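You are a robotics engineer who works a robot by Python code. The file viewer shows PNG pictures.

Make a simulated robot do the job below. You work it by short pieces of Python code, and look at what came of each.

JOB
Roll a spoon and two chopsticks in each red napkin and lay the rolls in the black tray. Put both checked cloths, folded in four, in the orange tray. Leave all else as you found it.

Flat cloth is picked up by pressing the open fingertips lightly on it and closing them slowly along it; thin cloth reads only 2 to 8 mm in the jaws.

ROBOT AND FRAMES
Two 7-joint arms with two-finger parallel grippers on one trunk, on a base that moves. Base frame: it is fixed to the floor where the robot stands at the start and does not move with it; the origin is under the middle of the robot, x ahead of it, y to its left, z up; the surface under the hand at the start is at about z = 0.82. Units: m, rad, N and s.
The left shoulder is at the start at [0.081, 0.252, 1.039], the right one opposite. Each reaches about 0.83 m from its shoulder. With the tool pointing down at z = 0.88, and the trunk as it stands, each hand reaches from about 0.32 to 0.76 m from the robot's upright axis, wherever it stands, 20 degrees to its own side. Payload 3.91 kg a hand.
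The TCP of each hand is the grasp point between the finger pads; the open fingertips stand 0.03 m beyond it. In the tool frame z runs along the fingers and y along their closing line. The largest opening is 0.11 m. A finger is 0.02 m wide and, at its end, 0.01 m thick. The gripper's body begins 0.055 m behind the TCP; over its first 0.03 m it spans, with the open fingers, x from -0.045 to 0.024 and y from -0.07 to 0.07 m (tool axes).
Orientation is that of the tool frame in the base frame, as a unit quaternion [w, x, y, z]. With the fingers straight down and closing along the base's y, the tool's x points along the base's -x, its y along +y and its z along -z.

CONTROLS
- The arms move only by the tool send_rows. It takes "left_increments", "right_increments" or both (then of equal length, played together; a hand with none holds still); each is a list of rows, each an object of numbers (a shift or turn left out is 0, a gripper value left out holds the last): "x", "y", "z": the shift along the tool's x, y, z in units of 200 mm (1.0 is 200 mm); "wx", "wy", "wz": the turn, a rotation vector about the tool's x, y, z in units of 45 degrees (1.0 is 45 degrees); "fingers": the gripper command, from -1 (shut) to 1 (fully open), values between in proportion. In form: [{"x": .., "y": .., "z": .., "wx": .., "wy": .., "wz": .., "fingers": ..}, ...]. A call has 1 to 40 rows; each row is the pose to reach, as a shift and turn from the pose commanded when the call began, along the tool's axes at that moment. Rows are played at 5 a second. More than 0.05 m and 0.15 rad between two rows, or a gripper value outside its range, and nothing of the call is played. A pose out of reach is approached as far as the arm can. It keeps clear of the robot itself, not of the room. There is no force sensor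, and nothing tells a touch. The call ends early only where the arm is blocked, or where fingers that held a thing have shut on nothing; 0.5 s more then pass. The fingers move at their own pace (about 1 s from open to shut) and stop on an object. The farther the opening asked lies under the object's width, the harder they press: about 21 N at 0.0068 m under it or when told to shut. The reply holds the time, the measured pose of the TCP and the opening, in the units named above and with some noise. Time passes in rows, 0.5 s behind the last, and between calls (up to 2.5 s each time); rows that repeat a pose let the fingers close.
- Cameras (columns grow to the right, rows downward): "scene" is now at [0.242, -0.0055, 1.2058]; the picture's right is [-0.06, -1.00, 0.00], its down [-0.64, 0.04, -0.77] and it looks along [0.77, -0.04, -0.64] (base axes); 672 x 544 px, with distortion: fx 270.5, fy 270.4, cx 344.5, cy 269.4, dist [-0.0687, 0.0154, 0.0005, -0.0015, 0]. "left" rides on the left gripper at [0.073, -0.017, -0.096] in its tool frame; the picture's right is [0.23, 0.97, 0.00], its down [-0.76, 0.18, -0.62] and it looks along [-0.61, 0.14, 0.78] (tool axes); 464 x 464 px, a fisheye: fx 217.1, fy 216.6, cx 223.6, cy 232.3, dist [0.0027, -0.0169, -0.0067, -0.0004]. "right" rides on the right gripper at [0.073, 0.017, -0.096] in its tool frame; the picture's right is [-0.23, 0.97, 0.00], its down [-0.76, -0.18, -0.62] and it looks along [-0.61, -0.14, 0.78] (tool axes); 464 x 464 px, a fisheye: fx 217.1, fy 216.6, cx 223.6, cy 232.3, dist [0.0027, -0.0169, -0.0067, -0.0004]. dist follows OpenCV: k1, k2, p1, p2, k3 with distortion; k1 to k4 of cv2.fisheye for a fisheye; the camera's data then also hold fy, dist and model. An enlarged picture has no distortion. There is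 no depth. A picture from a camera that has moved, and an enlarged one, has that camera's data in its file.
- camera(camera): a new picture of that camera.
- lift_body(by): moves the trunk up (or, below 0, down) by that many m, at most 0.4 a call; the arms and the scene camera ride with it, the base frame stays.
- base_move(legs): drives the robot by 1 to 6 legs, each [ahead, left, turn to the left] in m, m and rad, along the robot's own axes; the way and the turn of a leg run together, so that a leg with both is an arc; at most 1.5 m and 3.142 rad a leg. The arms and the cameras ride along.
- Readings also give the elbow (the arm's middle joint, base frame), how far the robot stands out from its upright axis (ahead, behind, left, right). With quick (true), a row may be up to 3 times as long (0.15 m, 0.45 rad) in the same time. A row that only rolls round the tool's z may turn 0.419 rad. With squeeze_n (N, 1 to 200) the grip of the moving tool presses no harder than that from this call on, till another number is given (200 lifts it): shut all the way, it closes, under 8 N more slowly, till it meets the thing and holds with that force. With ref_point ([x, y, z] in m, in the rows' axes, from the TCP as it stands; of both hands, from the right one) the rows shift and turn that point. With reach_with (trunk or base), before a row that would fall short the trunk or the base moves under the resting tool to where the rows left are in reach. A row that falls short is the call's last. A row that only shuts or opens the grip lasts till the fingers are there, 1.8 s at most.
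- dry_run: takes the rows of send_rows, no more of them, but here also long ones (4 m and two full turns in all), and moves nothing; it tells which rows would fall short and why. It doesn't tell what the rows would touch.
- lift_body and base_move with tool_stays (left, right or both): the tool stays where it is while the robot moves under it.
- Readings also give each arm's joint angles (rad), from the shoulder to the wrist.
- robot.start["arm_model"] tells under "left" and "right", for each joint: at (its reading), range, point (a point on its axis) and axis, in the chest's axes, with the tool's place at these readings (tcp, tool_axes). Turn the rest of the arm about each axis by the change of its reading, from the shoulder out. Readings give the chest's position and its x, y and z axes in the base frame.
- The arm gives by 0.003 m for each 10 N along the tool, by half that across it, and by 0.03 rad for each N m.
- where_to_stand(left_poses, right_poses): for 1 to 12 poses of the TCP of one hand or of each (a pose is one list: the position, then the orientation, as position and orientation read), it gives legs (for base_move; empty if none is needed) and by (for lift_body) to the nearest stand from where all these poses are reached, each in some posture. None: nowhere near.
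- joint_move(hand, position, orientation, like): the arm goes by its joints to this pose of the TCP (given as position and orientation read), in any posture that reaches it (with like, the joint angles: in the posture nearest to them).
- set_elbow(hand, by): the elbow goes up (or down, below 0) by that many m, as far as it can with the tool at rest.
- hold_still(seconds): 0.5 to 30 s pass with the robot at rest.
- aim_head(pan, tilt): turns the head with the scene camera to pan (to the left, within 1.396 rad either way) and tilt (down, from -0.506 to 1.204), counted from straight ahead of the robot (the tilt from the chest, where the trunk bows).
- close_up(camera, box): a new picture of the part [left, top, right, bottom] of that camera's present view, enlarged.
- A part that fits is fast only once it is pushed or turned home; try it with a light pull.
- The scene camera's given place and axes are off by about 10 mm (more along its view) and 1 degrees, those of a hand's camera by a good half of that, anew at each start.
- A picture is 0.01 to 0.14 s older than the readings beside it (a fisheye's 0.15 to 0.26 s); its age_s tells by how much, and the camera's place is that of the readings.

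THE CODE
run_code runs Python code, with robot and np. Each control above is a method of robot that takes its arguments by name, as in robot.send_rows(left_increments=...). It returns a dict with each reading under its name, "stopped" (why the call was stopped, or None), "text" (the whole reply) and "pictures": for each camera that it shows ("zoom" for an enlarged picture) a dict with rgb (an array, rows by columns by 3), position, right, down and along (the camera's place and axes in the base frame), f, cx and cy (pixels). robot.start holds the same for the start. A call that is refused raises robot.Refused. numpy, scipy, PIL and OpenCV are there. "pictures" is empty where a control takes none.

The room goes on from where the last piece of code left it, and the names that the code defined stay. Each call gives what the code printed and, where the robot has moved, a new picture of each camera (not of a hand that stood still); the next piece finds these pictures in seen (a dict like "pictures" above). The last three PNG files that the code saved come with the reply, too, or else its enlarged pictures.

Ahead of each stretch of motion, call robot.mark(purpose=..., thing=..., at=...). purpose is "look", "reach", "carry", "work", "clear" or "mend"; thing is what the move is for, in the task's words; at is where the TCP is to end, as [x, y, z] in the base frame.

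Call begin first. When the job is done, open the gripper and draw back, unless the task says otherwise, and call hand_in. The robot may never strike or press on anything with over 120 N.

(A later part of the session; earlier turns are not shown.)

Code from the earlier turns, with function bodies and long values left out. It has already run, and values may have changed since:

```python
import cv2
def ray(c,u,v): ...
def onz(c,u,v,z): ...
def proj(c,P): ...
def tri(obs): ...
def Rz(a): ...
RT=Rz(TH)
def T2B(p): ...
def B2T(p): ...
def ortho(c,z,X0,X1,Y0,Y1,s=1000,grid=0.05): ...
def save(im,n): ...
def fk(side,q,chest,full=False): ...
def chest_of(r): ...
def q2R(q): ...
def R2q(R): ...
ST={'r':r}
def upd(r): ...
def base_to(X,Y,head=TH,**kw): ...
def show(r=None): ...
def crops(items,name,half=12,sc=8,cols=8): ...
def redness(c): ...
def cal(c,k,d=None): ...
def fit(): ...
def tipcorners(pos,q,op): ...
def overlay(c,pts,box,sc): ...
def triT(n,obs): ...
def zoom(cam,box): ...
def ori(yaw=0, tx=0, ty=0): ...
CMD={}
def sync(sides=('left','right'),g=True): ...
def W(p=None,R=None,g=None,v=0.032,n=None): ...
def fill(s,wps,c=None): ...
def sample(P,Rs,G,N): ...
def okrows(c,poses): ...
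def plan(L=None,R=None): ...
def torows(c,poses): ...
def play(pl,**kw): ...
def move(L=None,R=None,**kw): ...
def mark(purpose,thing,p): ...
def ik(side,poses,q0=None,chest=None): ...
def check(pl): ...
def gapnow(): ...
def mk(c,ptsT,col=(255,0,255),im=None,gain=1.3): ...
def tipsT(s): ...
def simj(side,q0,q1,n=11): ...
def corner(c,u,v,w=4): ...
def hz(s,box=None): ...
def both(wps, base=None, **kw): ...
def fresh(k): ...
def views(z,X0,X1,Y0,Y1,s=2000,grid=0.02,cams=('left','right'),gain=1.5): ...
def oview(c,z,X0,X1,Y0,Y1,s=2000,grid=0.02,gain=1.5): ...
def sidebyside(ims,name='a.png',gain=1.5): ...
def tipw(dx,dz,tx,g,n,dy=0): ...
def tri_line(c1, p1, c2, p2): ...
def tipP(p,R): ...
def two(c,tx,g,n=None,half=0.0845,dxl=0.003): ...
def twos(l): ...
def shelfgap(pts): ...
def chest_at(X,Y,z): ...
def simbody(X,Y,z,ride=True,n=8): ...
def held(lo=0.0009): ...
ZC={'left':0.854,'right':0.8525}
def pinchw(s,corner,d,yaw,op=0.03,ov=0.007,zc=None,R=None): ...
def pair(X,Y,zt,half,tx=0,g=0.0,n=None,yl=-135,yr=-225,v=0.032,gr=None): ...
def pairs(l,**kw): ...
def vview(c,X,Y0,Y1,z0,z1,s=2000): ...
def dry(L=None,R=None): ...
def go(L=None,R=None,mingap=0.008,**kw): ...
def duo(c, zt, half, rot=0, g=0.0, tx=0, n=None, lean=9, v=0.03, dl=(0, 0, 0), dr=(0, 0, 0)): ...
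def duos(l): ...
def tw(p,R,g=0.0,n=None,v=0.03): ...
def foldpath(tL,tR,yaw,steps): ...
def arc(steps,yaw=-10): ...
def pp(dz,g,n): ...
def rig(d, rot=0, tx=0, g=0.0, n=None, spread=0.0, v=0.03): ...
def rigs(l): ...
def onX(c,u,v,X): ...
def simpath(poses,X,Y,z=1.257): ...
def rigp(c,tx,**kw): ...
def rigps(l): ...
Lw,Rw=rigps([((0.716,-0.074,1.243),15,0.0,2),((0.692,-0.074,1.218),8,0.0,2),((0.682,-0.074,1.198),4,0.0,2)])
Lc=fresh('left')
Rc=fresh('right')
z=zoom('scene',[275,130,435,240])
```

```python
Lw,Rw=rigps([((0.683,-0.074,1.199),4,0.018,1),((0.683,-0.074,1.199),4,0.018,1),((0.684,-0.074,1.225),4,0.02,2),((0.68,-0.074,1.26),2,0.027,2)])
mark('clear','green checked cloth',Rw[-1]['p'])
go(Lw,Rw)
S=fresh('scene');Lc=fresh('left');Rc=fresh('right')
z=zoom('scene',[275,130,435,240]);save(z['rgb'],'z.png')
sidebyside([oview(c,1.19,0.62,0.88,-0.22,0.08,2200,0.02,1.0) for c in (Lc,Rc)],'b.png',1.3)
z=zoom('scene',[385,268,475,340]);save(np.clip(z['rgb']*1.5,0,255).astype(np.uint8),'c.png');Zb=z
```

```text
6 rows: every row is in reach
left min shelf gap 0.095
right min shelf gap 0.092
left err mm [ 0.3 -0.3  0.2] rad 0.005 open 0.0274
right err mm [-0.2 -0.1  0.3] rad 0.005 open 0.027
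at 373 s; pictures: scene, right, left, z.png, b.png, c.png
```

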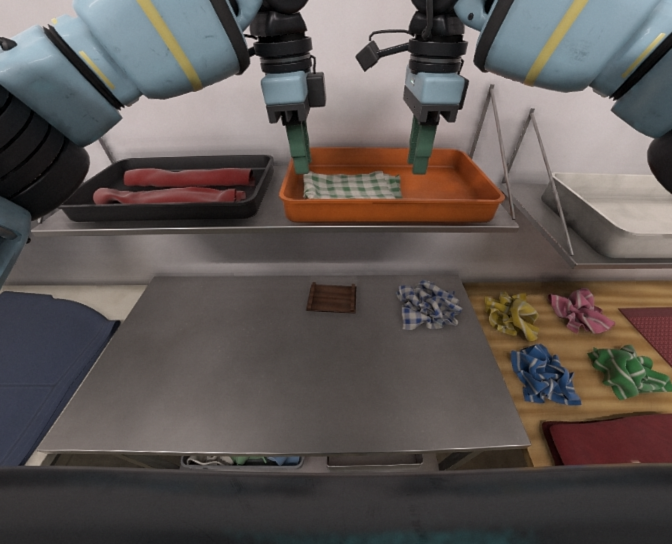

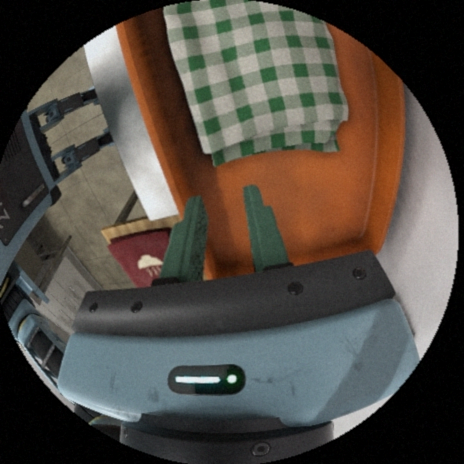

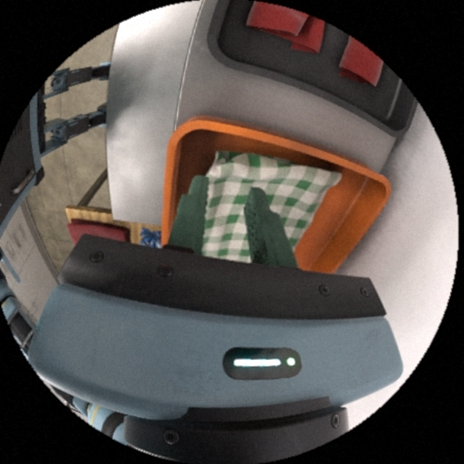

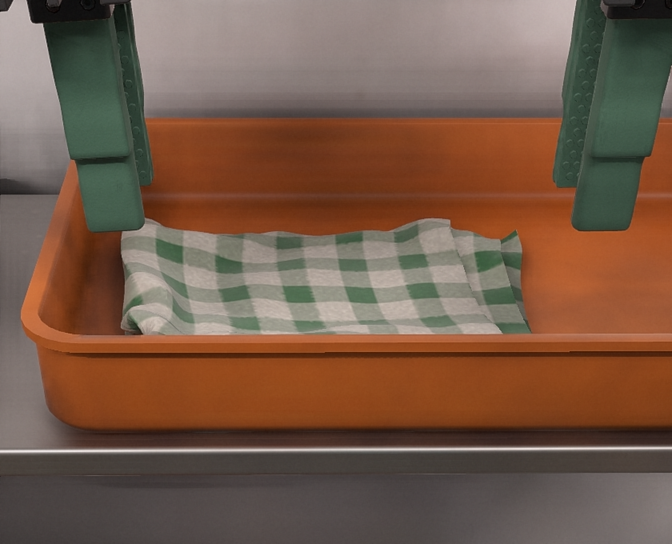

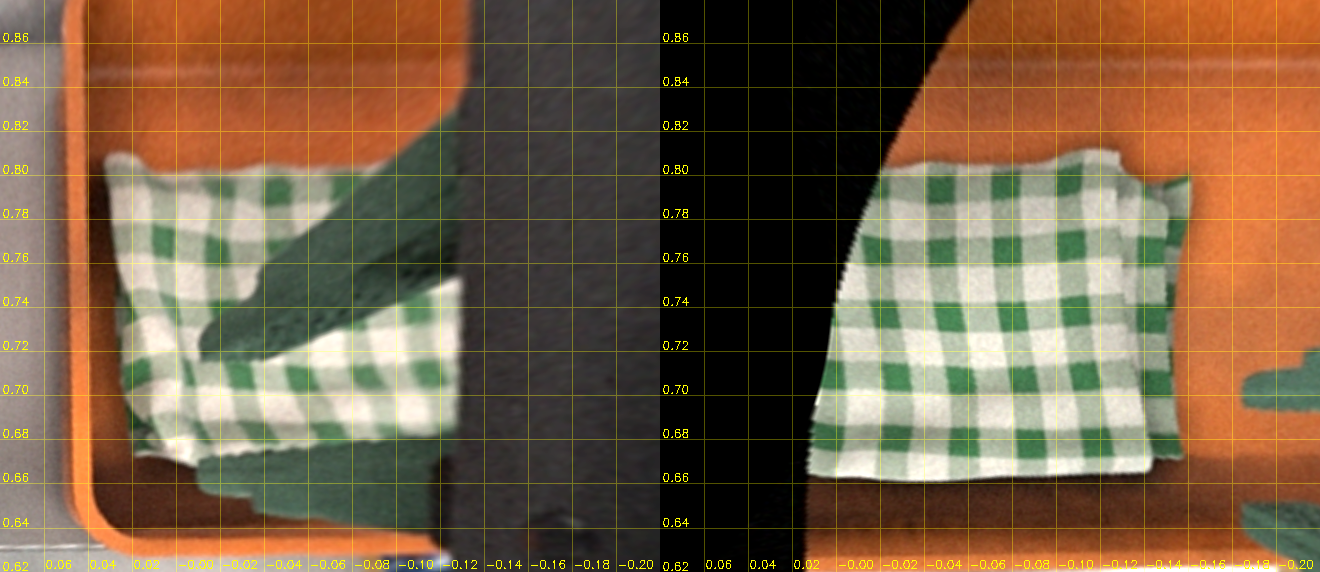

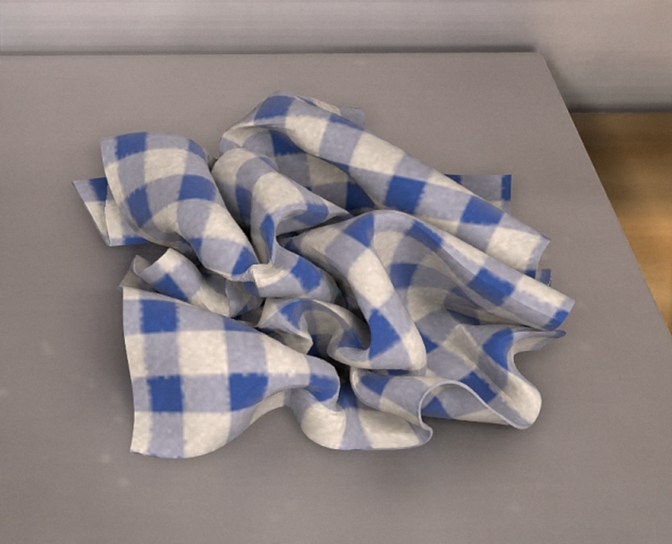

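```python
for n,(u,v) in dict(nl=(131,452),fl=(73,180),fr=(511,175),nr=(566,335)).items(): print(n,B2T(onz(Zb,u,v,0.823)).round(3))
simbody(0.0,-0.04,1.257)
r=ST['r']
for s in('left','right'):
    q=r[s+'_joint angles'];gp=[]
    for z in np.linspace(1.257,1.103,6):
        p=CMD[s]['p']+[-0.157,0.009,z-1.257]
        q,e,pts=ik(s,[dict(p=p,R=CMD[s]['R'])],q,chest_at(0.0,-0.04,z))[0];gp.append(round(float(shelfgap(pts)),3))
    print(s,gp,q.round(2),pts[3].round(2))
    if s=='right':
        res=ik(s,[dict(p=np.array(p),R=ori(y)) for p,y in[((0.53,-0.17,1.0),-100),((0.55,-0.2,0.9),-120),((0.6,-0.21,0.88),-130),((0.68,-0.225,0.872),-135),((0.68,-0.225,0.85),-135)]],q,chest_at(0.0,-0.04,1.103))
        for x in res: print(x[0].round(2),round(x[1],4),round(shelfgap(x[2]),3),x[2][3].round(2))
```

```text
nl [ 0.668 -0.209  0.823]
fl [ 0.799 -0.205  0.823]
fr [ 0.803 -0.387  0.823]
nr [ 0.722 -0.384  0.823]
left gaps [0.142 0.152 0.157 0.159 0.163 0.17  0.178 0.189] q [ 2.07  0.2  -1.39  1.07  1.77 -1.86 -0.64] err 0.000 elbow [0.32 0.25 1.37]
right gaps [0.134 0.146 0.154 0.156 0.16  0.167 0.176 0.187] q [ 2.14  0.3  -1.54  1.15 -1.3   1.84 -0.7 ] err 0.000 elbow [ 0.31 -0.36  1.38]
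left [0.188, 0.162, 0.137, 0.114, 0.095, 0.079] [ 2.37  0.3  -1.27  1.37  1.78 -1.92 -0.41] [0.38 0.28 1.19]
right [0.185, 0.16, 0.135, 0.113, 0.093, 0.079] [ 2.46  0.41 -1.41  1.44 -1.29  1.89 -0.49] [ 0.36 -0.4   1.21]
[ 2.26  0.51 -1.53  1.61 -1.41  1.69 -0.29] 0.0 0.039 [ 0.37 -0.43  1.15]
[ 2.12  0.57 -1.63  1.6  -1.55  1.53 -0.02] 0.0 0.046 [ 0.36 -0.45  1.1 ]
[ 2.08  0.49 -1.64  1.35 -1.56  1.5  -0.02] 0.0001 0.04 [ 0.38 -0.42  1.09]
[ 2.06  0.26 -1.63  0.77 -1.54  1.5  -0.28] 0.0 0.033 [ 0.4  -0.35  1.08]
[ 2.02  0.25 -1.64  0.75 -1.55  1.47 -0.28] 0.0 0.051 [ 0.4  -0.35  1.07]
at 373 s; pictures: none, as the robot has not moved
```

```python
mark('reach','blue checked cloth',[0.68,-0.22,0.873])
base_to(0.0,-0.04);sync()
if not ST['r'].get('stopped'):
    upd(robot.lift_body(by=-0.152));sync()
show();gapnow()
S=fresh('scene')
z=zoom('scene',[400,200,500,280]);save(np.clip(z['rgb']*1.5,0,255).astype(np.uint8),'c.png')
```

```text
t 377.1 base [-0.0038 -0.0385] head 0.002 chest [ 0.0543 -0.0408  1.0995] trunk [-0.354, 0.161]
left [0.5225 0.0238 1.1402] z [ 0.04 -0.07 -1.  ] y [1.   0.   0.04] open 0.0274 elb [0.389 0.272 1.176] q [2.33, 0.262, -1.145, 1.363, 1.698, -2.009, -0.391]
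right [ 0.5219 -0.1551  1.1366] z [ 0.04 -0.   -1.  ] y [1.   0.01 0.04] open 0.027 elb [ 0.376 -0.392  1.185] q [2.379, 0.387, -1.239, 1.44, -1.391, 2.011, -0.454]
shelf gaps [np.float64(0.08), np.float64(0.08)]
at 377 s; pictures: scene, right, left, c.png
```

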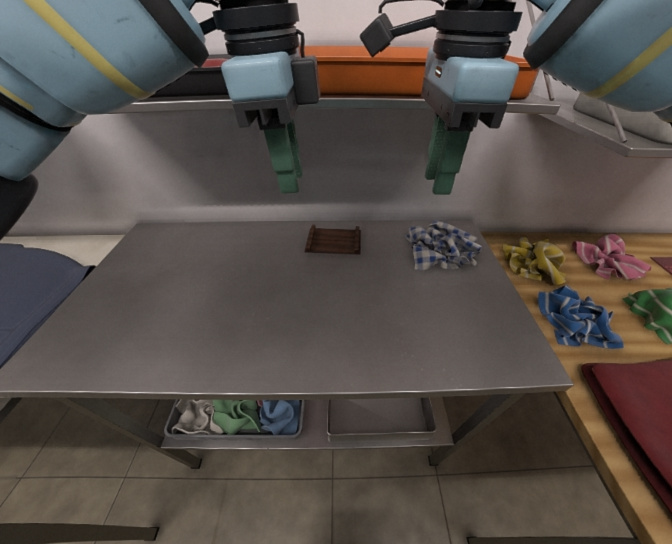

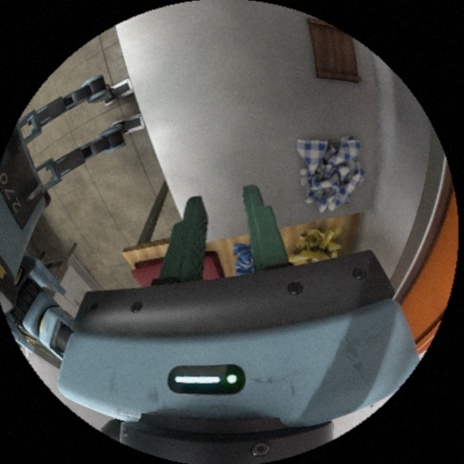

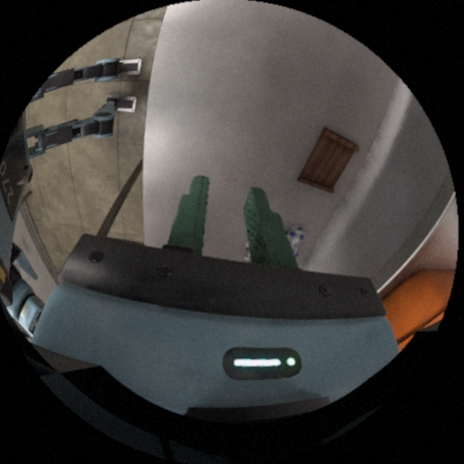

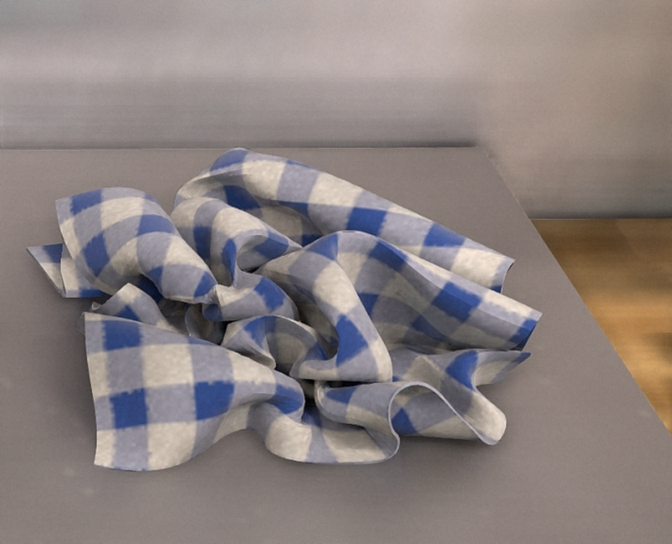

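```python
print(B2T(onz(z,95,463,0.823)).round(4))
Rw=[W([0.515,-0.17,1.0],ori(-105),0.027),W([0.54,-0.19,0.905],ori(-120),0.027),W([0.61,-0.208,0.882],ori(-130),0.027),W([0.680,-0.218,0.876],ori(-135),0.027)]
Lw=[W([0.51,0.10,1.05],ori(-110),0.027),W([0.50,0.19,0.96],ori(-140),0.027)]
go(Lw,Rw);show()
Rc=fresh('right');zr=hz('right',[130,100,330,280]);S=fresh('scene')
sidebyside([zr['rgb'],oview(zr,0.823,0.63,0.74,-0.27,-0.16,4200,0.01,1.0)],'h.png',1.4)
```

```text
[ 0.6672 -0.2083  0.823 ]
15 rows: every row is in reach
left min shelf gap 0.058
right min shelf gap 0.036
left err mm [ 0.5 -0.1 -1.3] rad 0.004 open 0.0274
right err mm [-1.1  0.1 -2.7] rad 0.010 open 0.027
t 380.6 base [-0.0038 -0.0385] head 0.002 chest [ 0.0544 -0.0407  1.0998] trunk [-0.354, 0.161]
left [0.5005 0.1899 0.9587] z [ 0.  0. -1.] y [ 0.64 -0.77  0.  ] open 0.0274 elb [0.318 0.435 1.108] q [2.162, 0.824, -1.471, 1.852, 1.646, -1.696, -1.41]
right [ 0.6789 -0.2179  0.8733] z [-0.01 -0.   -1.  ] y [ 0.71 -0.71 -0.01] open 0.027 elb [ 0.402 -0.347  1.08 ] q [2.079, 0.255, -1.623, 0.785, -1.541, 1.522, -0.255]
at 381 s; pictures: scene, right, left, h.png
```

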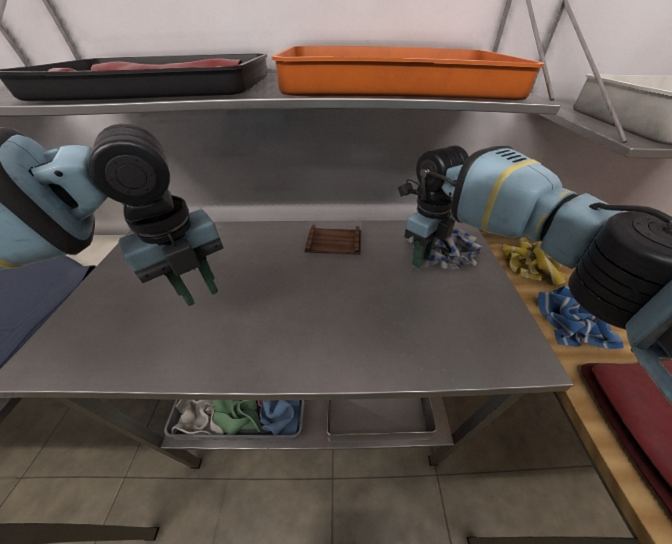

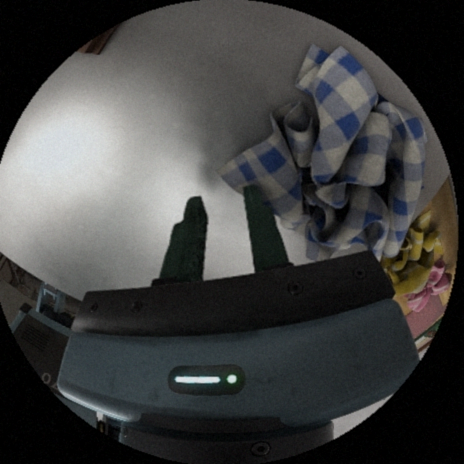

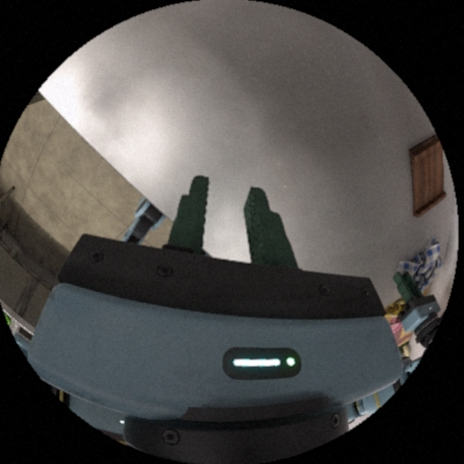

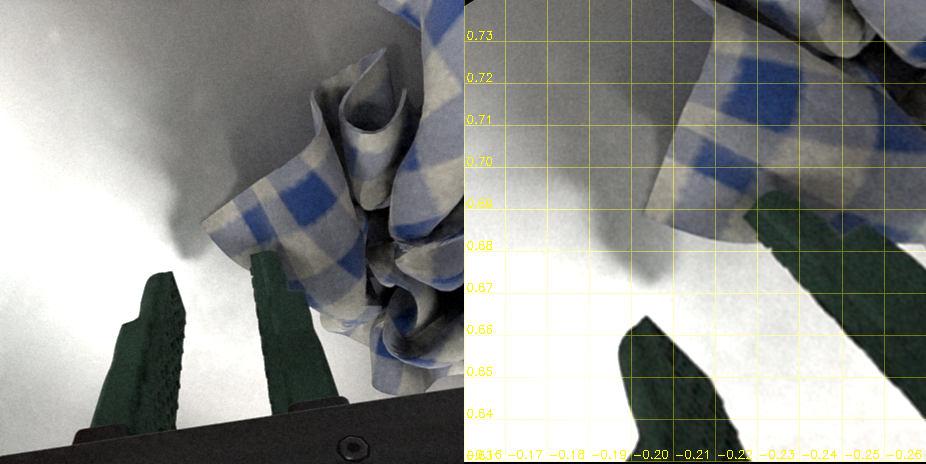

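```python
z=zoom('scene',[395,215,485,285]);save(np.clip(z['rgb']*1.7,0,255).astype(np.uint8),'c.png')
zl=zoom('left',[380,235,460,315]);save(np.clip(zl['rgb']*1.7,0,255).astype(np.uint8),'d.png')
o,w=ray(zr,201,223);o=B2T(o);w=RT.T@w;print(o,[ (o+w*(zz-o[2])/w[2]).round(4) for zz in (0.823,0.83,0.84)])
```

```text
[ 0.7439 -0.176   0.9686] [array([ 0.689 , -0.2031,  0.823 ]), array([ 0.6917, -0.2018,  0.83  ]), array([ 0.6954, -0.2   ,  0.84  ])]
at 381 s; pictures: c.png, d.png
```

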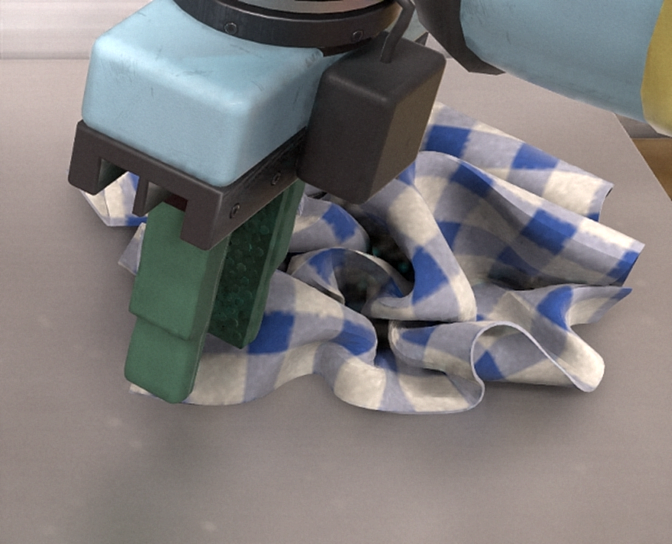

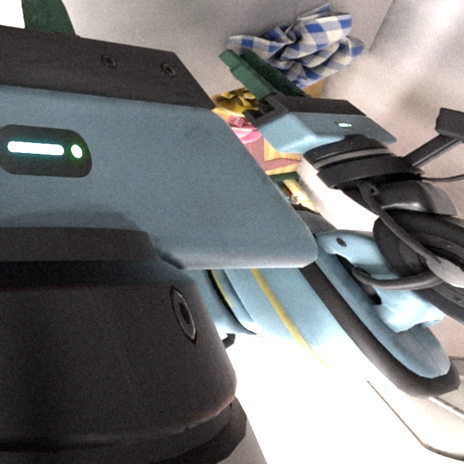

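```python
print(B2T(onz(z,129,391,0.823)).round(4))
triT('corner',[(z,129,391),(zr,201,223)])
# told fingertip corners into the scene zoom
R=CMD['right']['R'];p=B2T(ST['r']['right_position'])
im=np.clip(z['rgb']*1.7,0,255).astype(np.uint8).copy();im2=np.clip(zr['rgb']*1.7,0,255).astype(np.uint8).copy()
for sy in(-1,1):
  for sx in(-1,1):
    for y in(0.0135,0.0235):
        P=T2B(p+R@np.array([sx*0.01,sy*y,0.03]))
        cv2.circle(im,tuple(proj(z,P[None])[0].round().astype(int).tolist()),2,(255,0,0),-1)
        cv2.circle(im2,tuple(proj(zr,P[None])[0].round().astype(int).tolist()),2,(255,0,0),-1)
sidebyside([im,im2],'c.png',1.0)
```

```text
[ 0.6769 -0.2055  0.823 ]
corner [ 0.6855 -0.2066  0.8147] [0.0019, 0.0019]
at 381 s; pictures: c.png
```

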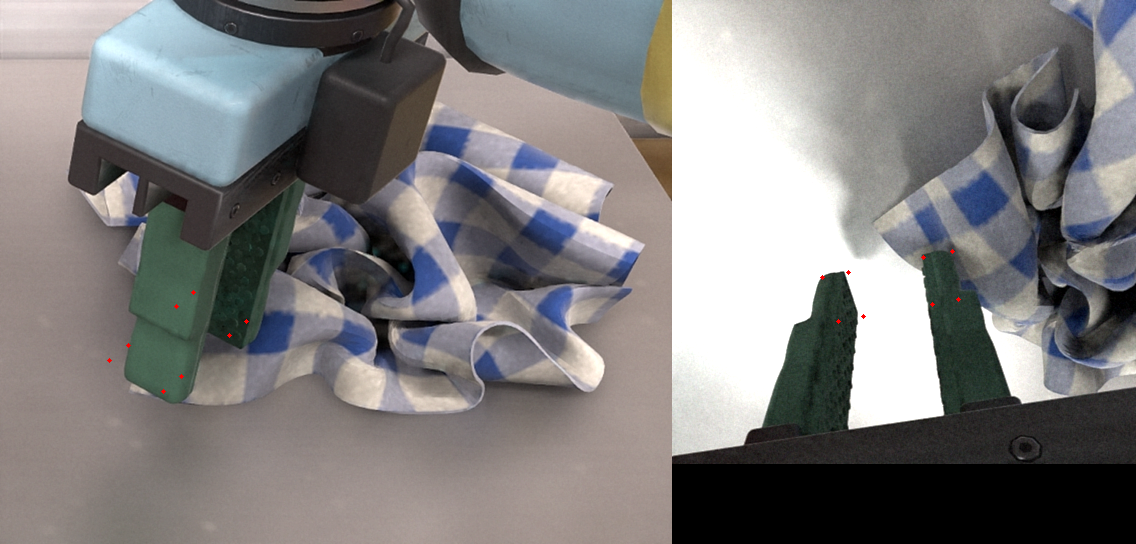

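```python
mark('reach','blue checked cloth',[0.698,-0.216,0.852])
go(None,[W([0.681,-0.217,0.886],ori(-135),0.027,n=1),W([0.696,-0.215,0.885],ori(-135),0.027,n=2)])
Rc=fresh('right');zr=hz('right',[130,100,330,280]);z=zoom('scene',[395,215,485,285])
sidebyside([zr['rgb'],oview(zr,0.823,0.64,0.75,-0.27,-0.16,4200,0.01,1.0),z['rgb']],'h.png',1.6)
```

```text
3 rows: every row is in reach
right min shelf gap 0.021
right err mm [-1.9  0.3 -2.7] rad 0.010 open 0.027
at 382 s; pictures: scene, right, h.png
```

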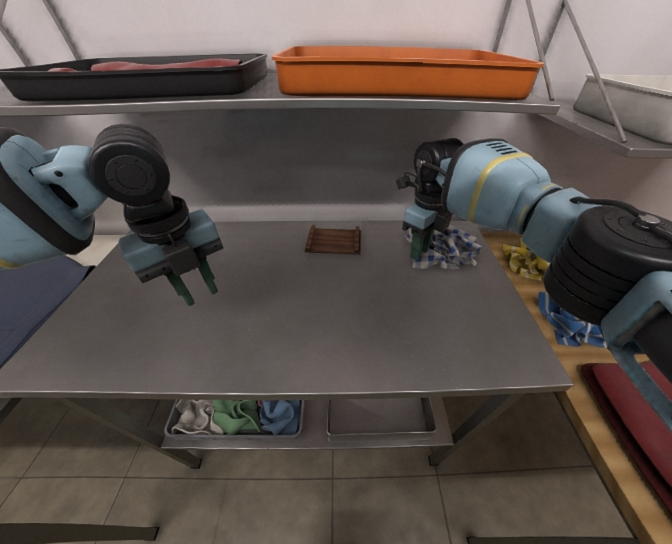

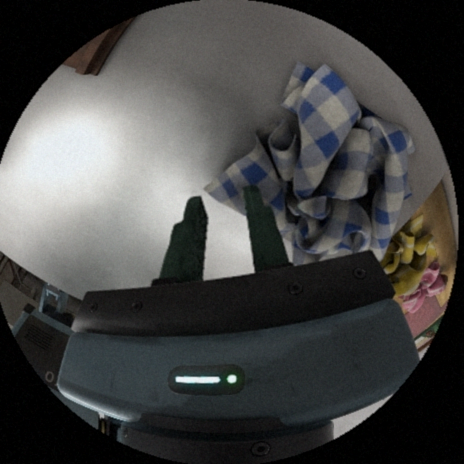

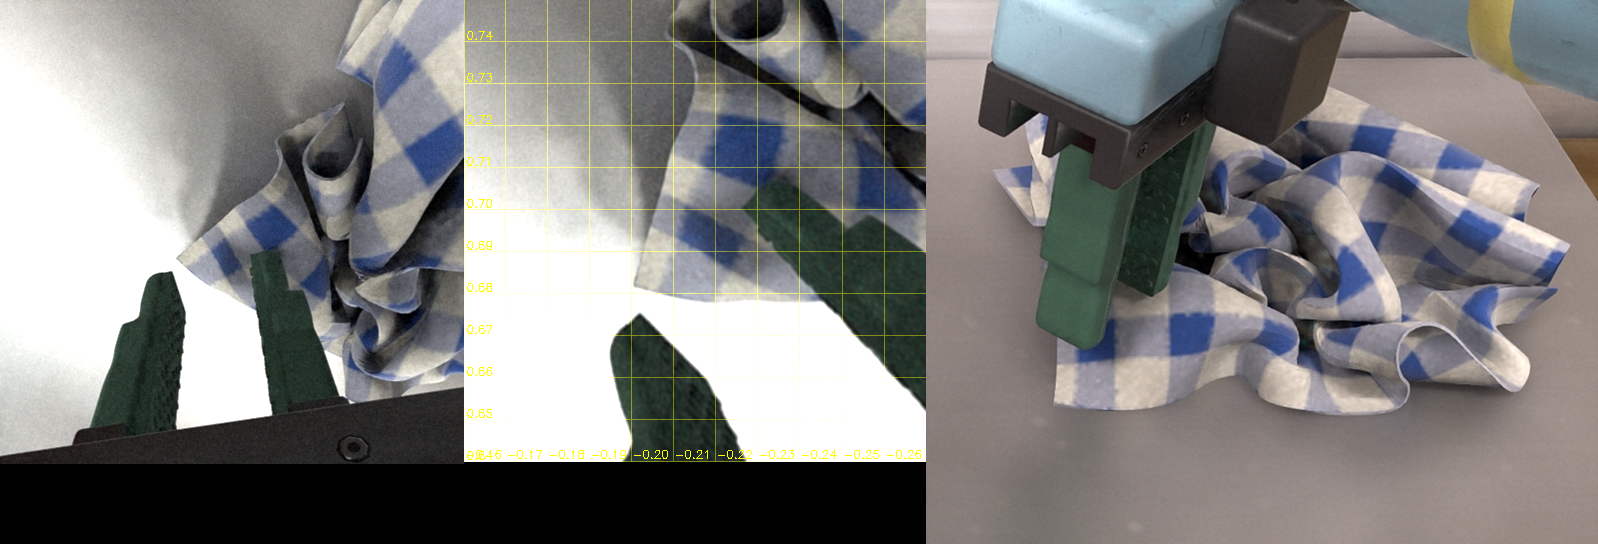

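```python
go(None,[W([0.698,-0.2155,0.868],ori(-135),0.027,n=2)]+pinchw('right',np.array([0.6845,-0.2018]),(1,-1),-135,op=0.027,ov=0.006,zc=0.854))
Rc=fresh('right');zr=hz('right',[130,100,330,280]);z=zoom('scene',[395,215,485,285])
sidebyside([zr['rgb'],z['rgb']],'h.png',1.7)
```

```text
14 rows: every row is in reach
right min shelf gap 0.029
right err mm [-1.5  0.3  0.2] rad 0.007 open 0.0
at 386 s; pictures: scene, right, h.png
```

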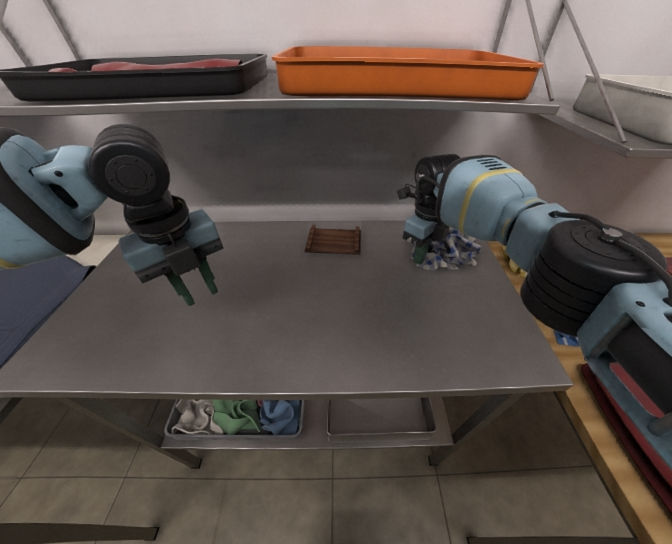

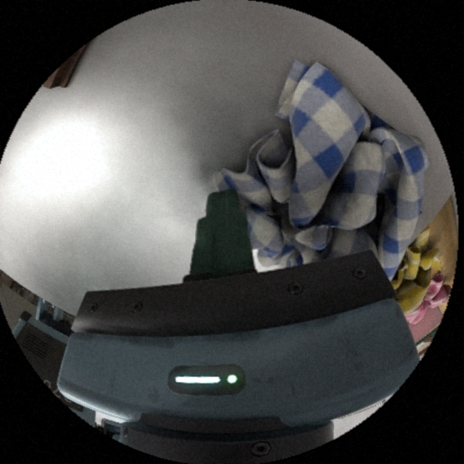

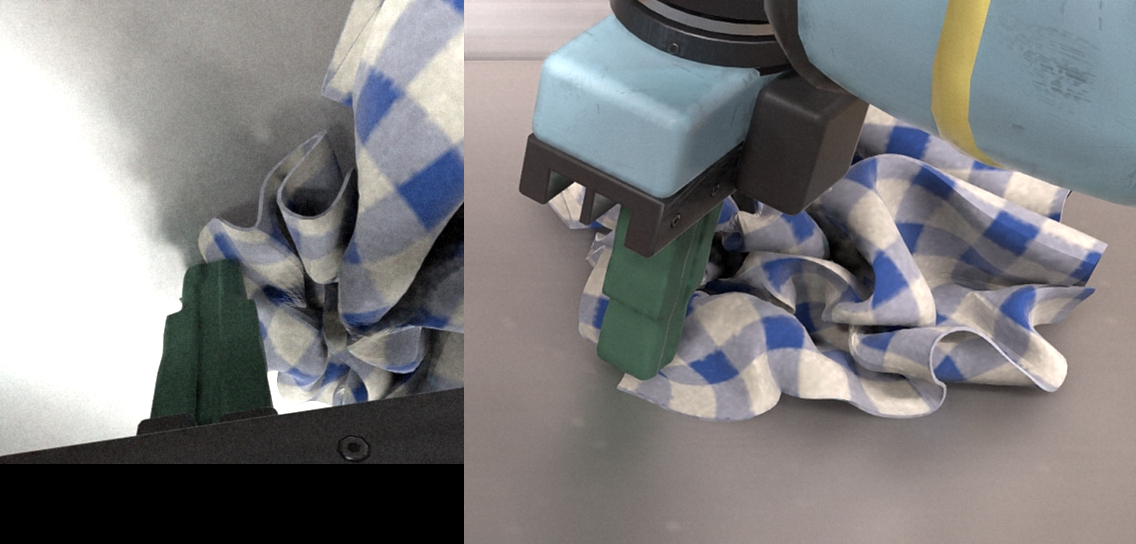

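```python
mark('work','blue checked cloth',CMD['right']['p']+[-0.008,0.004,0.018])
go(None,[W(CMD['right']['p']+[-0.008,0.004,0.018],ori(-135),0.0,n=2)])
Rc=fresh('right');zr=hz('right',[150,120,310,260]);z=zoom('scene',[400,232,460,282])
sidebyside([zr['rgb'],z['rgb']],'h.png',1.7)
```

```text
2 rows: every row is in reach
right min shelf gap 0.033
right err mm [-1.7  0.3 -2.2] rad 0.008 open 0.0
at 386 s; pictures: scene, right, h.png
```

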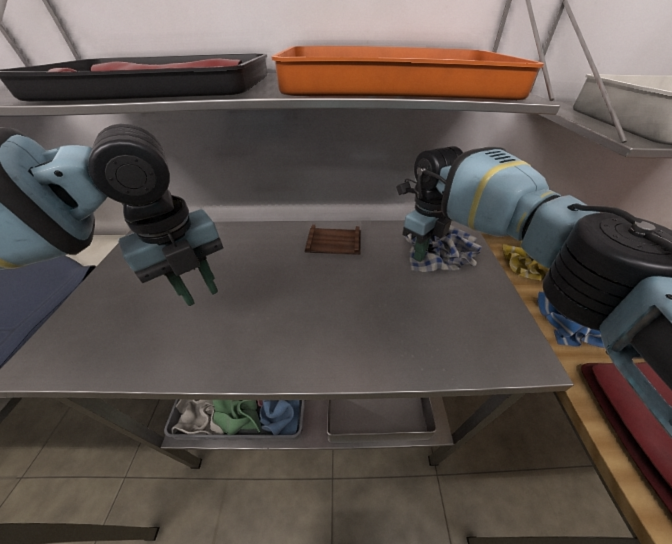

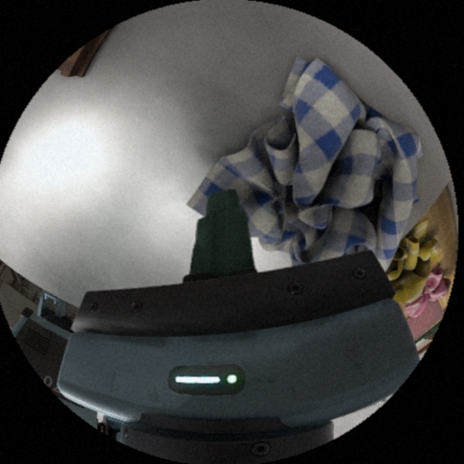

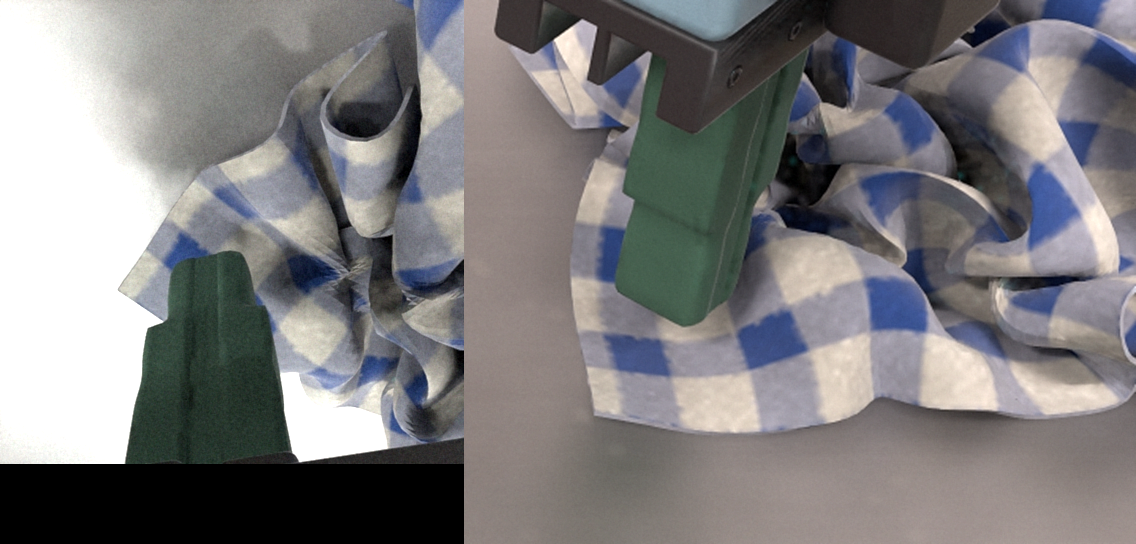

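```python
print(B2T(onz(zr,119,290,0.823)).round(4),B2T(onz(z,594-464,415,0.823)).round(4))
triT('corner',[(z,594-464,415),(zr,119,290)])
triT('blue sq',[(z,637-464,355),(zr,187,250)])
zr2=hz('right',[150,100,350,280])
sidebyside([oview(zr2,0.823,0.64,0.76,-0.29,-0.17,4200,0.01,1.0),oview(z,0.823,0.64,0.76,-0.29,-0.17,4200,0.01,1.0)],'h.png',1.7)
print(ZC)
```

```text
[ 0.6705 -0.196   0.823 ] [ 0.6629 -0.2003  0.823 ]
corner [ 0.6671 -0.1992  0.8187] [0.0026, 0.0026]
blue sq [ 0.6889 -0.212   0.8159] [0.0037, 0.0037]
{'left': 0.854, 'right': 0.8525}
at 386 s; pictures: h.png
```

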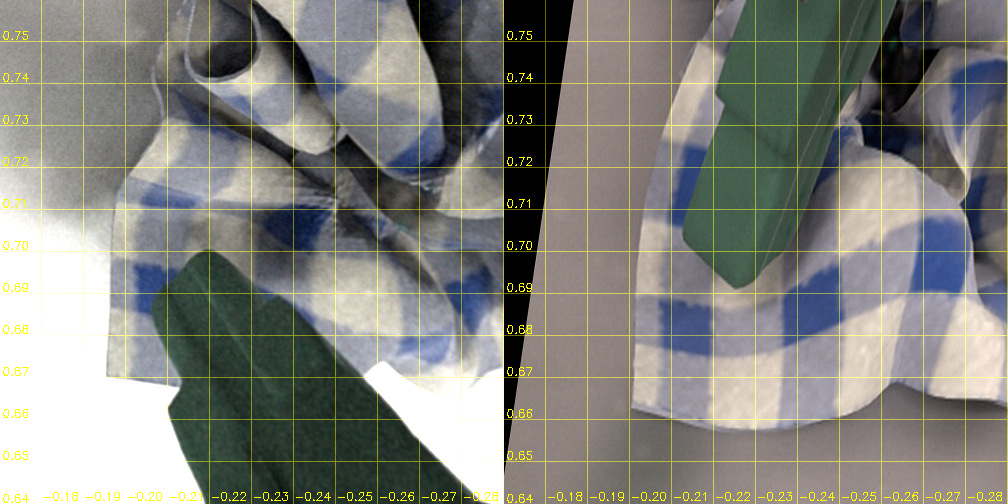

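```python
cb=np.array([0.6715,-0.1962]);wp=pinchw('right',cb,(1,-1),-135,op=0.027,ov=0.004,zc=0.853)
mark('mend','blue checked cloth',wp[1]['p'])
go(None,[W(wp[0]['p']+[0,0,0.014],ori(-135),0.027,n=3)]+wp[:2])
zr=hz('right',[150,120,310,260]);z=zoom('scene',[400,232,460,282])
sidebyside([zr['rgb'],z['rgb']],'h.png',1.7)
```

```text
8 rows: every row is in reach
right min shelf gap 0.033
right err mm [-1.2  0.4  1.5] rad 0.007 open 0.027
at 388 s; pictures: scene, right, h.png
```

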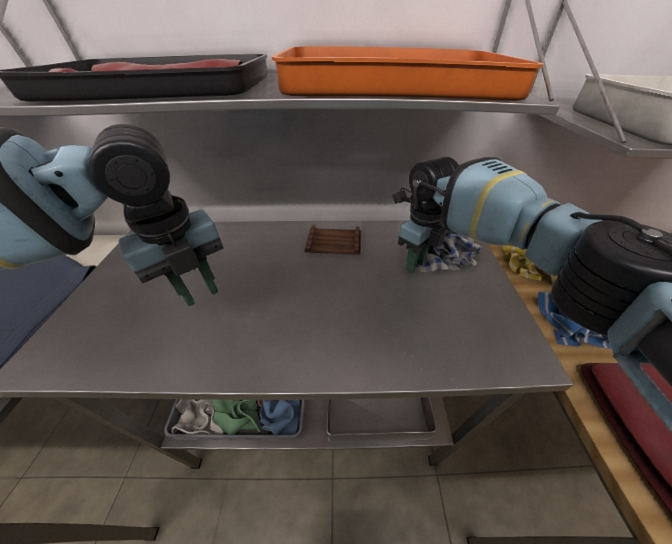

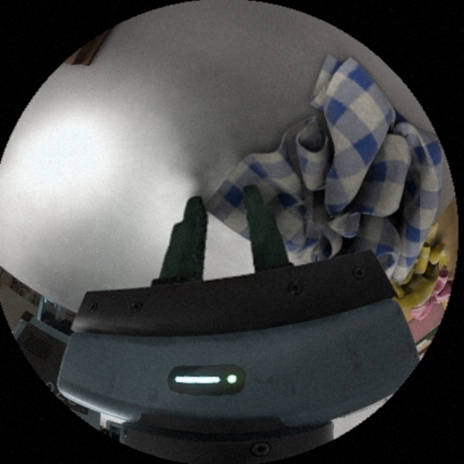

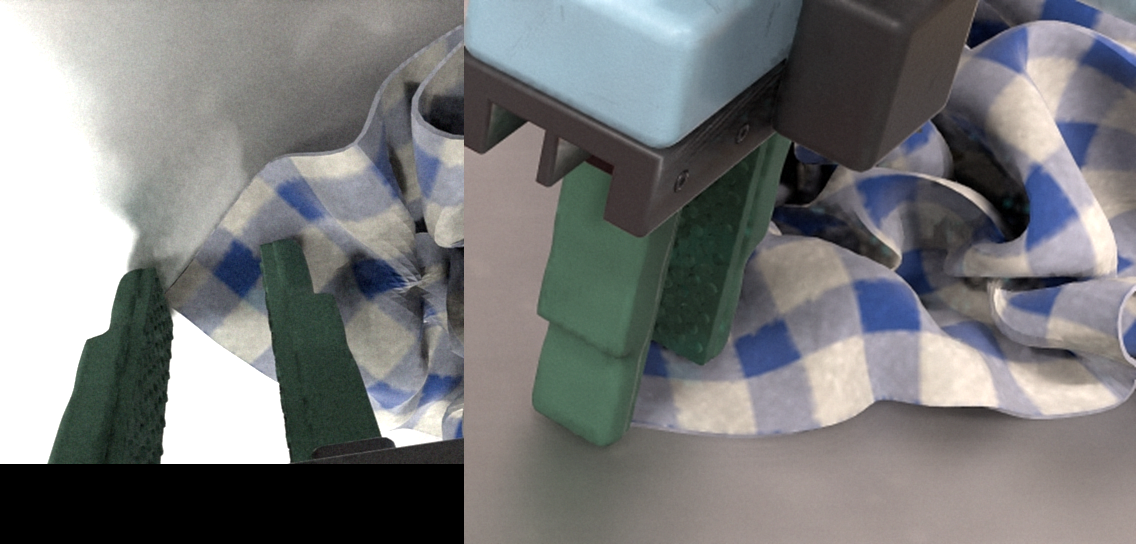

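```python
mark('reach','blue checked cloth',wp[2]['p'])
go(None,wp[2:])
zr=hz('right',[150,120,310,260]);z=zoom('scene',[400,232,460,282])
sidebyside([zr['rgb'],z['rgb']],'h.png',1.7)
```

```text
7 rows: every row is in reach
right min shelf gap 0.049
right err mm [-1.5  0.8  1.4] rad 0.006 open 0.0
at 390 s; pictures: scene, right, h.png
```

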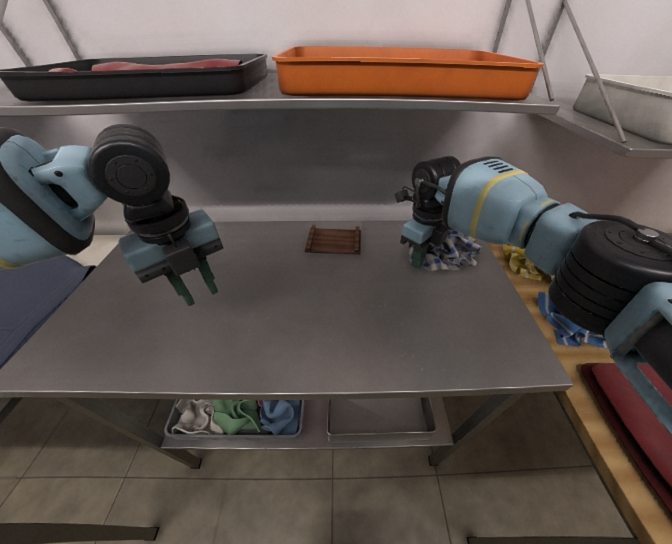

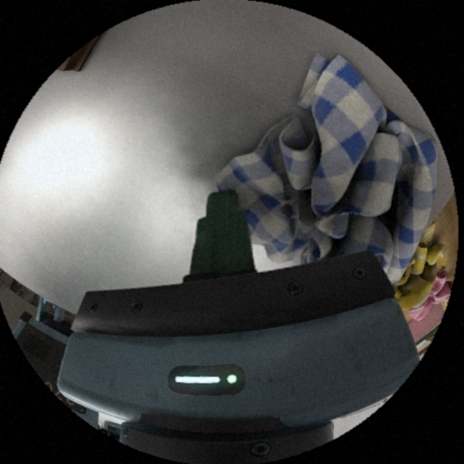

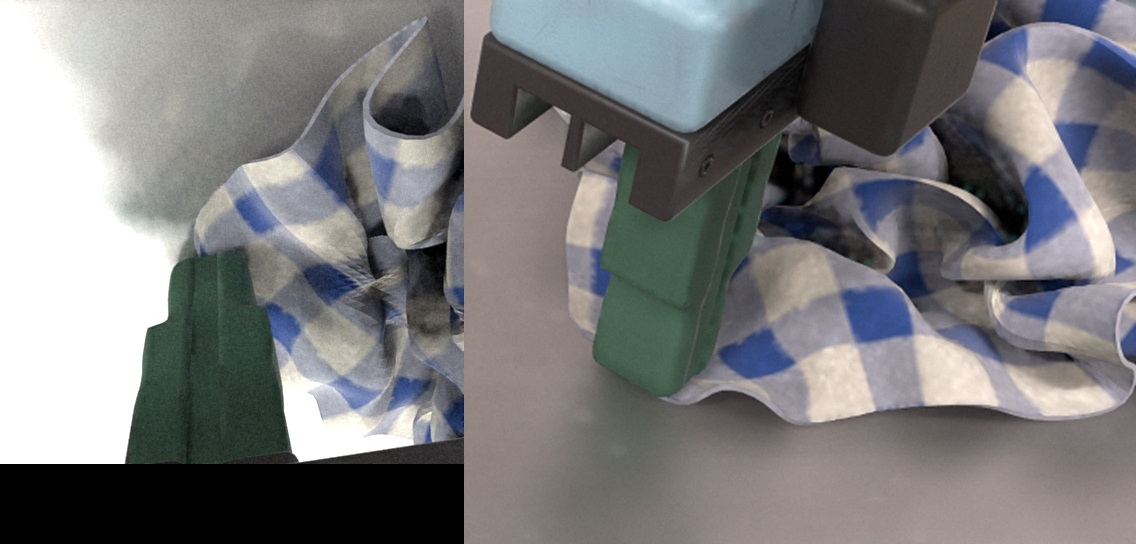

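```python
mark('work','blue checked cloth',CMD['right']['p']+[-0.008,0.004,0.02])
go(None,[W(CMD['right']['p']+[-0.008,0.004,0.02],ori(-135),0.0,n=2)])
zr=hz('right',[150,120,310,260]);z=zoom('scene',[400,232,460,282])
sidebyside([zr['rgb'],z['rgb']],'h.png',1.7)
```

```text
2 rows: every row is in reach
right min shelf gap 0.034
right err mm [-1.8  0.5 -2.7] rad 0.004 open 0.0
at 391 s; pictures: scene, right, h.png
```

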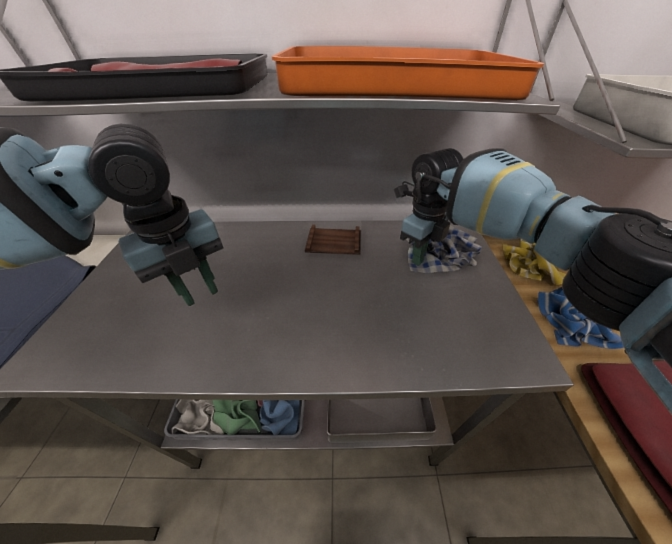

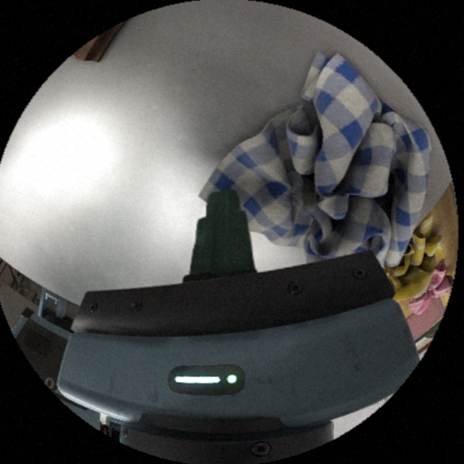

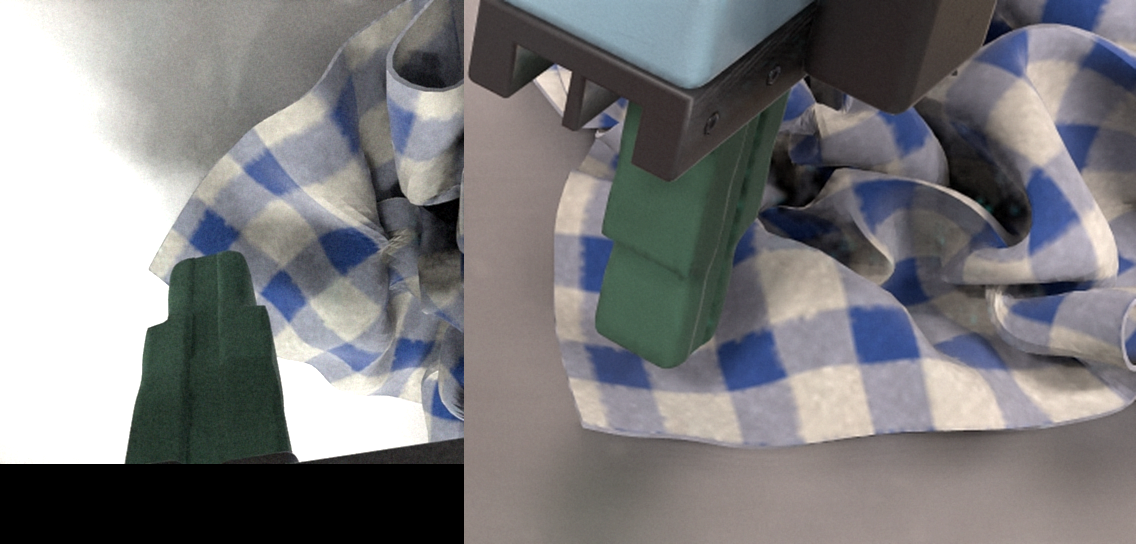

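```python
print(B2T(onz(zr,149,268,0.823)).round(4),B2T(onz(z,583-464,427,0.823)).round(4))
zr2=hz('right',[150,100,350,280])
sidebyside([oview(zr2,0.823,0.64,0.76,-0.29,-0.17,4200,0.01,1.0),oview(z,0.823,0.64,0.76,-0.29,-0.17,4200,0.01,1.0)],'h.png',1.7)
```

```text
[ 0.6678 -0.1931  0.823 ] [ 0.6592 -0.1972  0.823 ]
at 391 s; pictures: h.png
```

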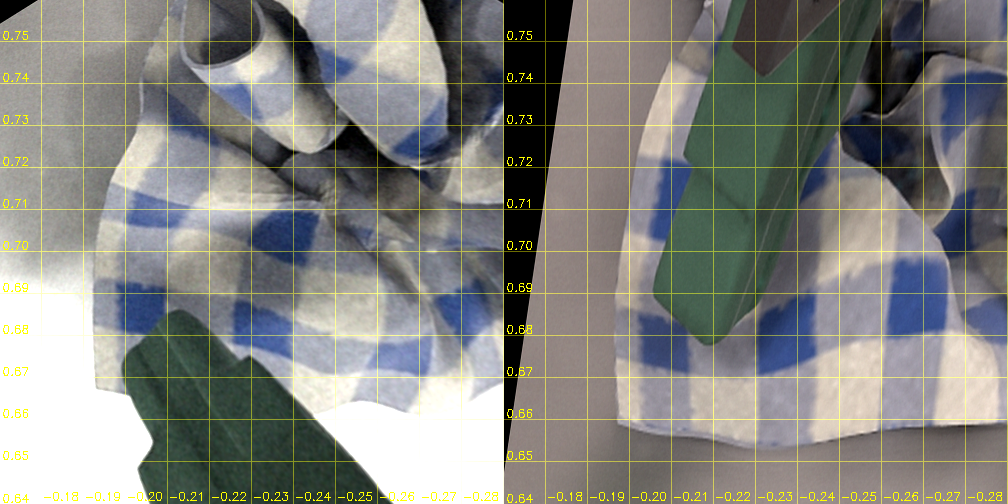

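```python
wp=pinchw('right',np.array([0.6745,-0.1935]),(0,-1),-180,op=0.036,ov=0.004,zc=0.8535)
mark('mend','blue checked cloth',wp[2]['p'])
go(None,[W(wp[0]['p']+[0,0,0.014],ori(-180),0.036)]+wp)
zr=hz('right',[150,120,310,260]);z=zoom('scene',[400,232,460,282])
sidebyside([zr['rgb'],z['rgb']],'h.png',1.7)
```

```text
24 rows: every row is in reach
right min shelf gap 0.033
right err mm [-1.1  1.4  1.1] rad 0.006 open 0.0025
at 396 s; pictures: scene, right, h.png
```

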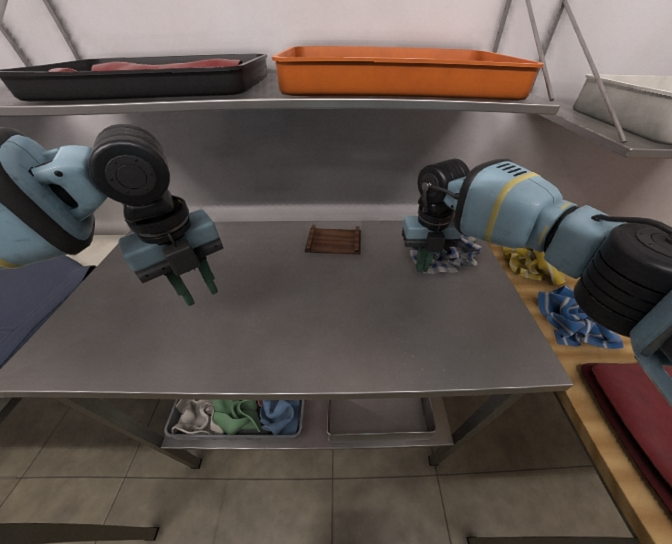

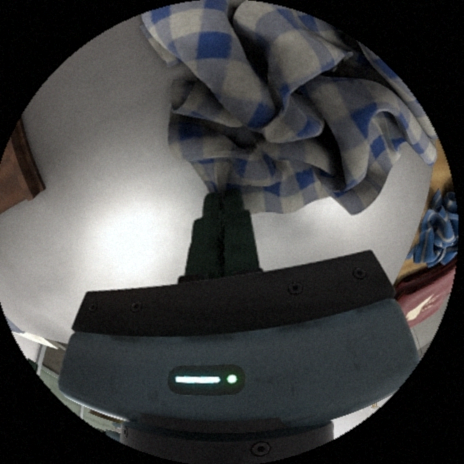

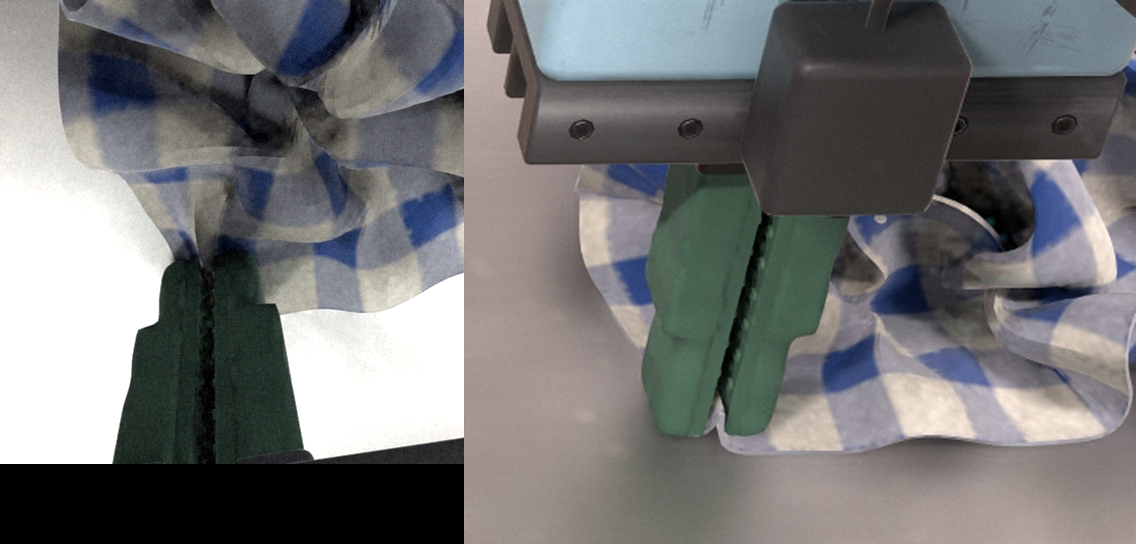

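```python
Rw=[W([0.665,-0.217,0.87],ori(-178),0.0,n=2),W([0.59,-0.175,0.878],ori(-160),0.0,v=0.025),W([0.48,-0.11,0.885],ori(-135),0.0,v=0.025)]
mark('work','blue checked cloth',Rw[-1]['p'])
go(None,Rw)
S=fresh('scene');z=zoom('scene',[330,210,500,350]);Rc=fresh('right')
save(np.clip(z['rgb']*1.6,0,255).astype(np.uint8),'z.png')
```

```text
12 rows: every row is in reach
right min shelf gap 0.037
right err mm [-1.8  0.3 -0.9] rad 0.004 open 0.0023
at 399 s; pictures: scene, right, z.png
```

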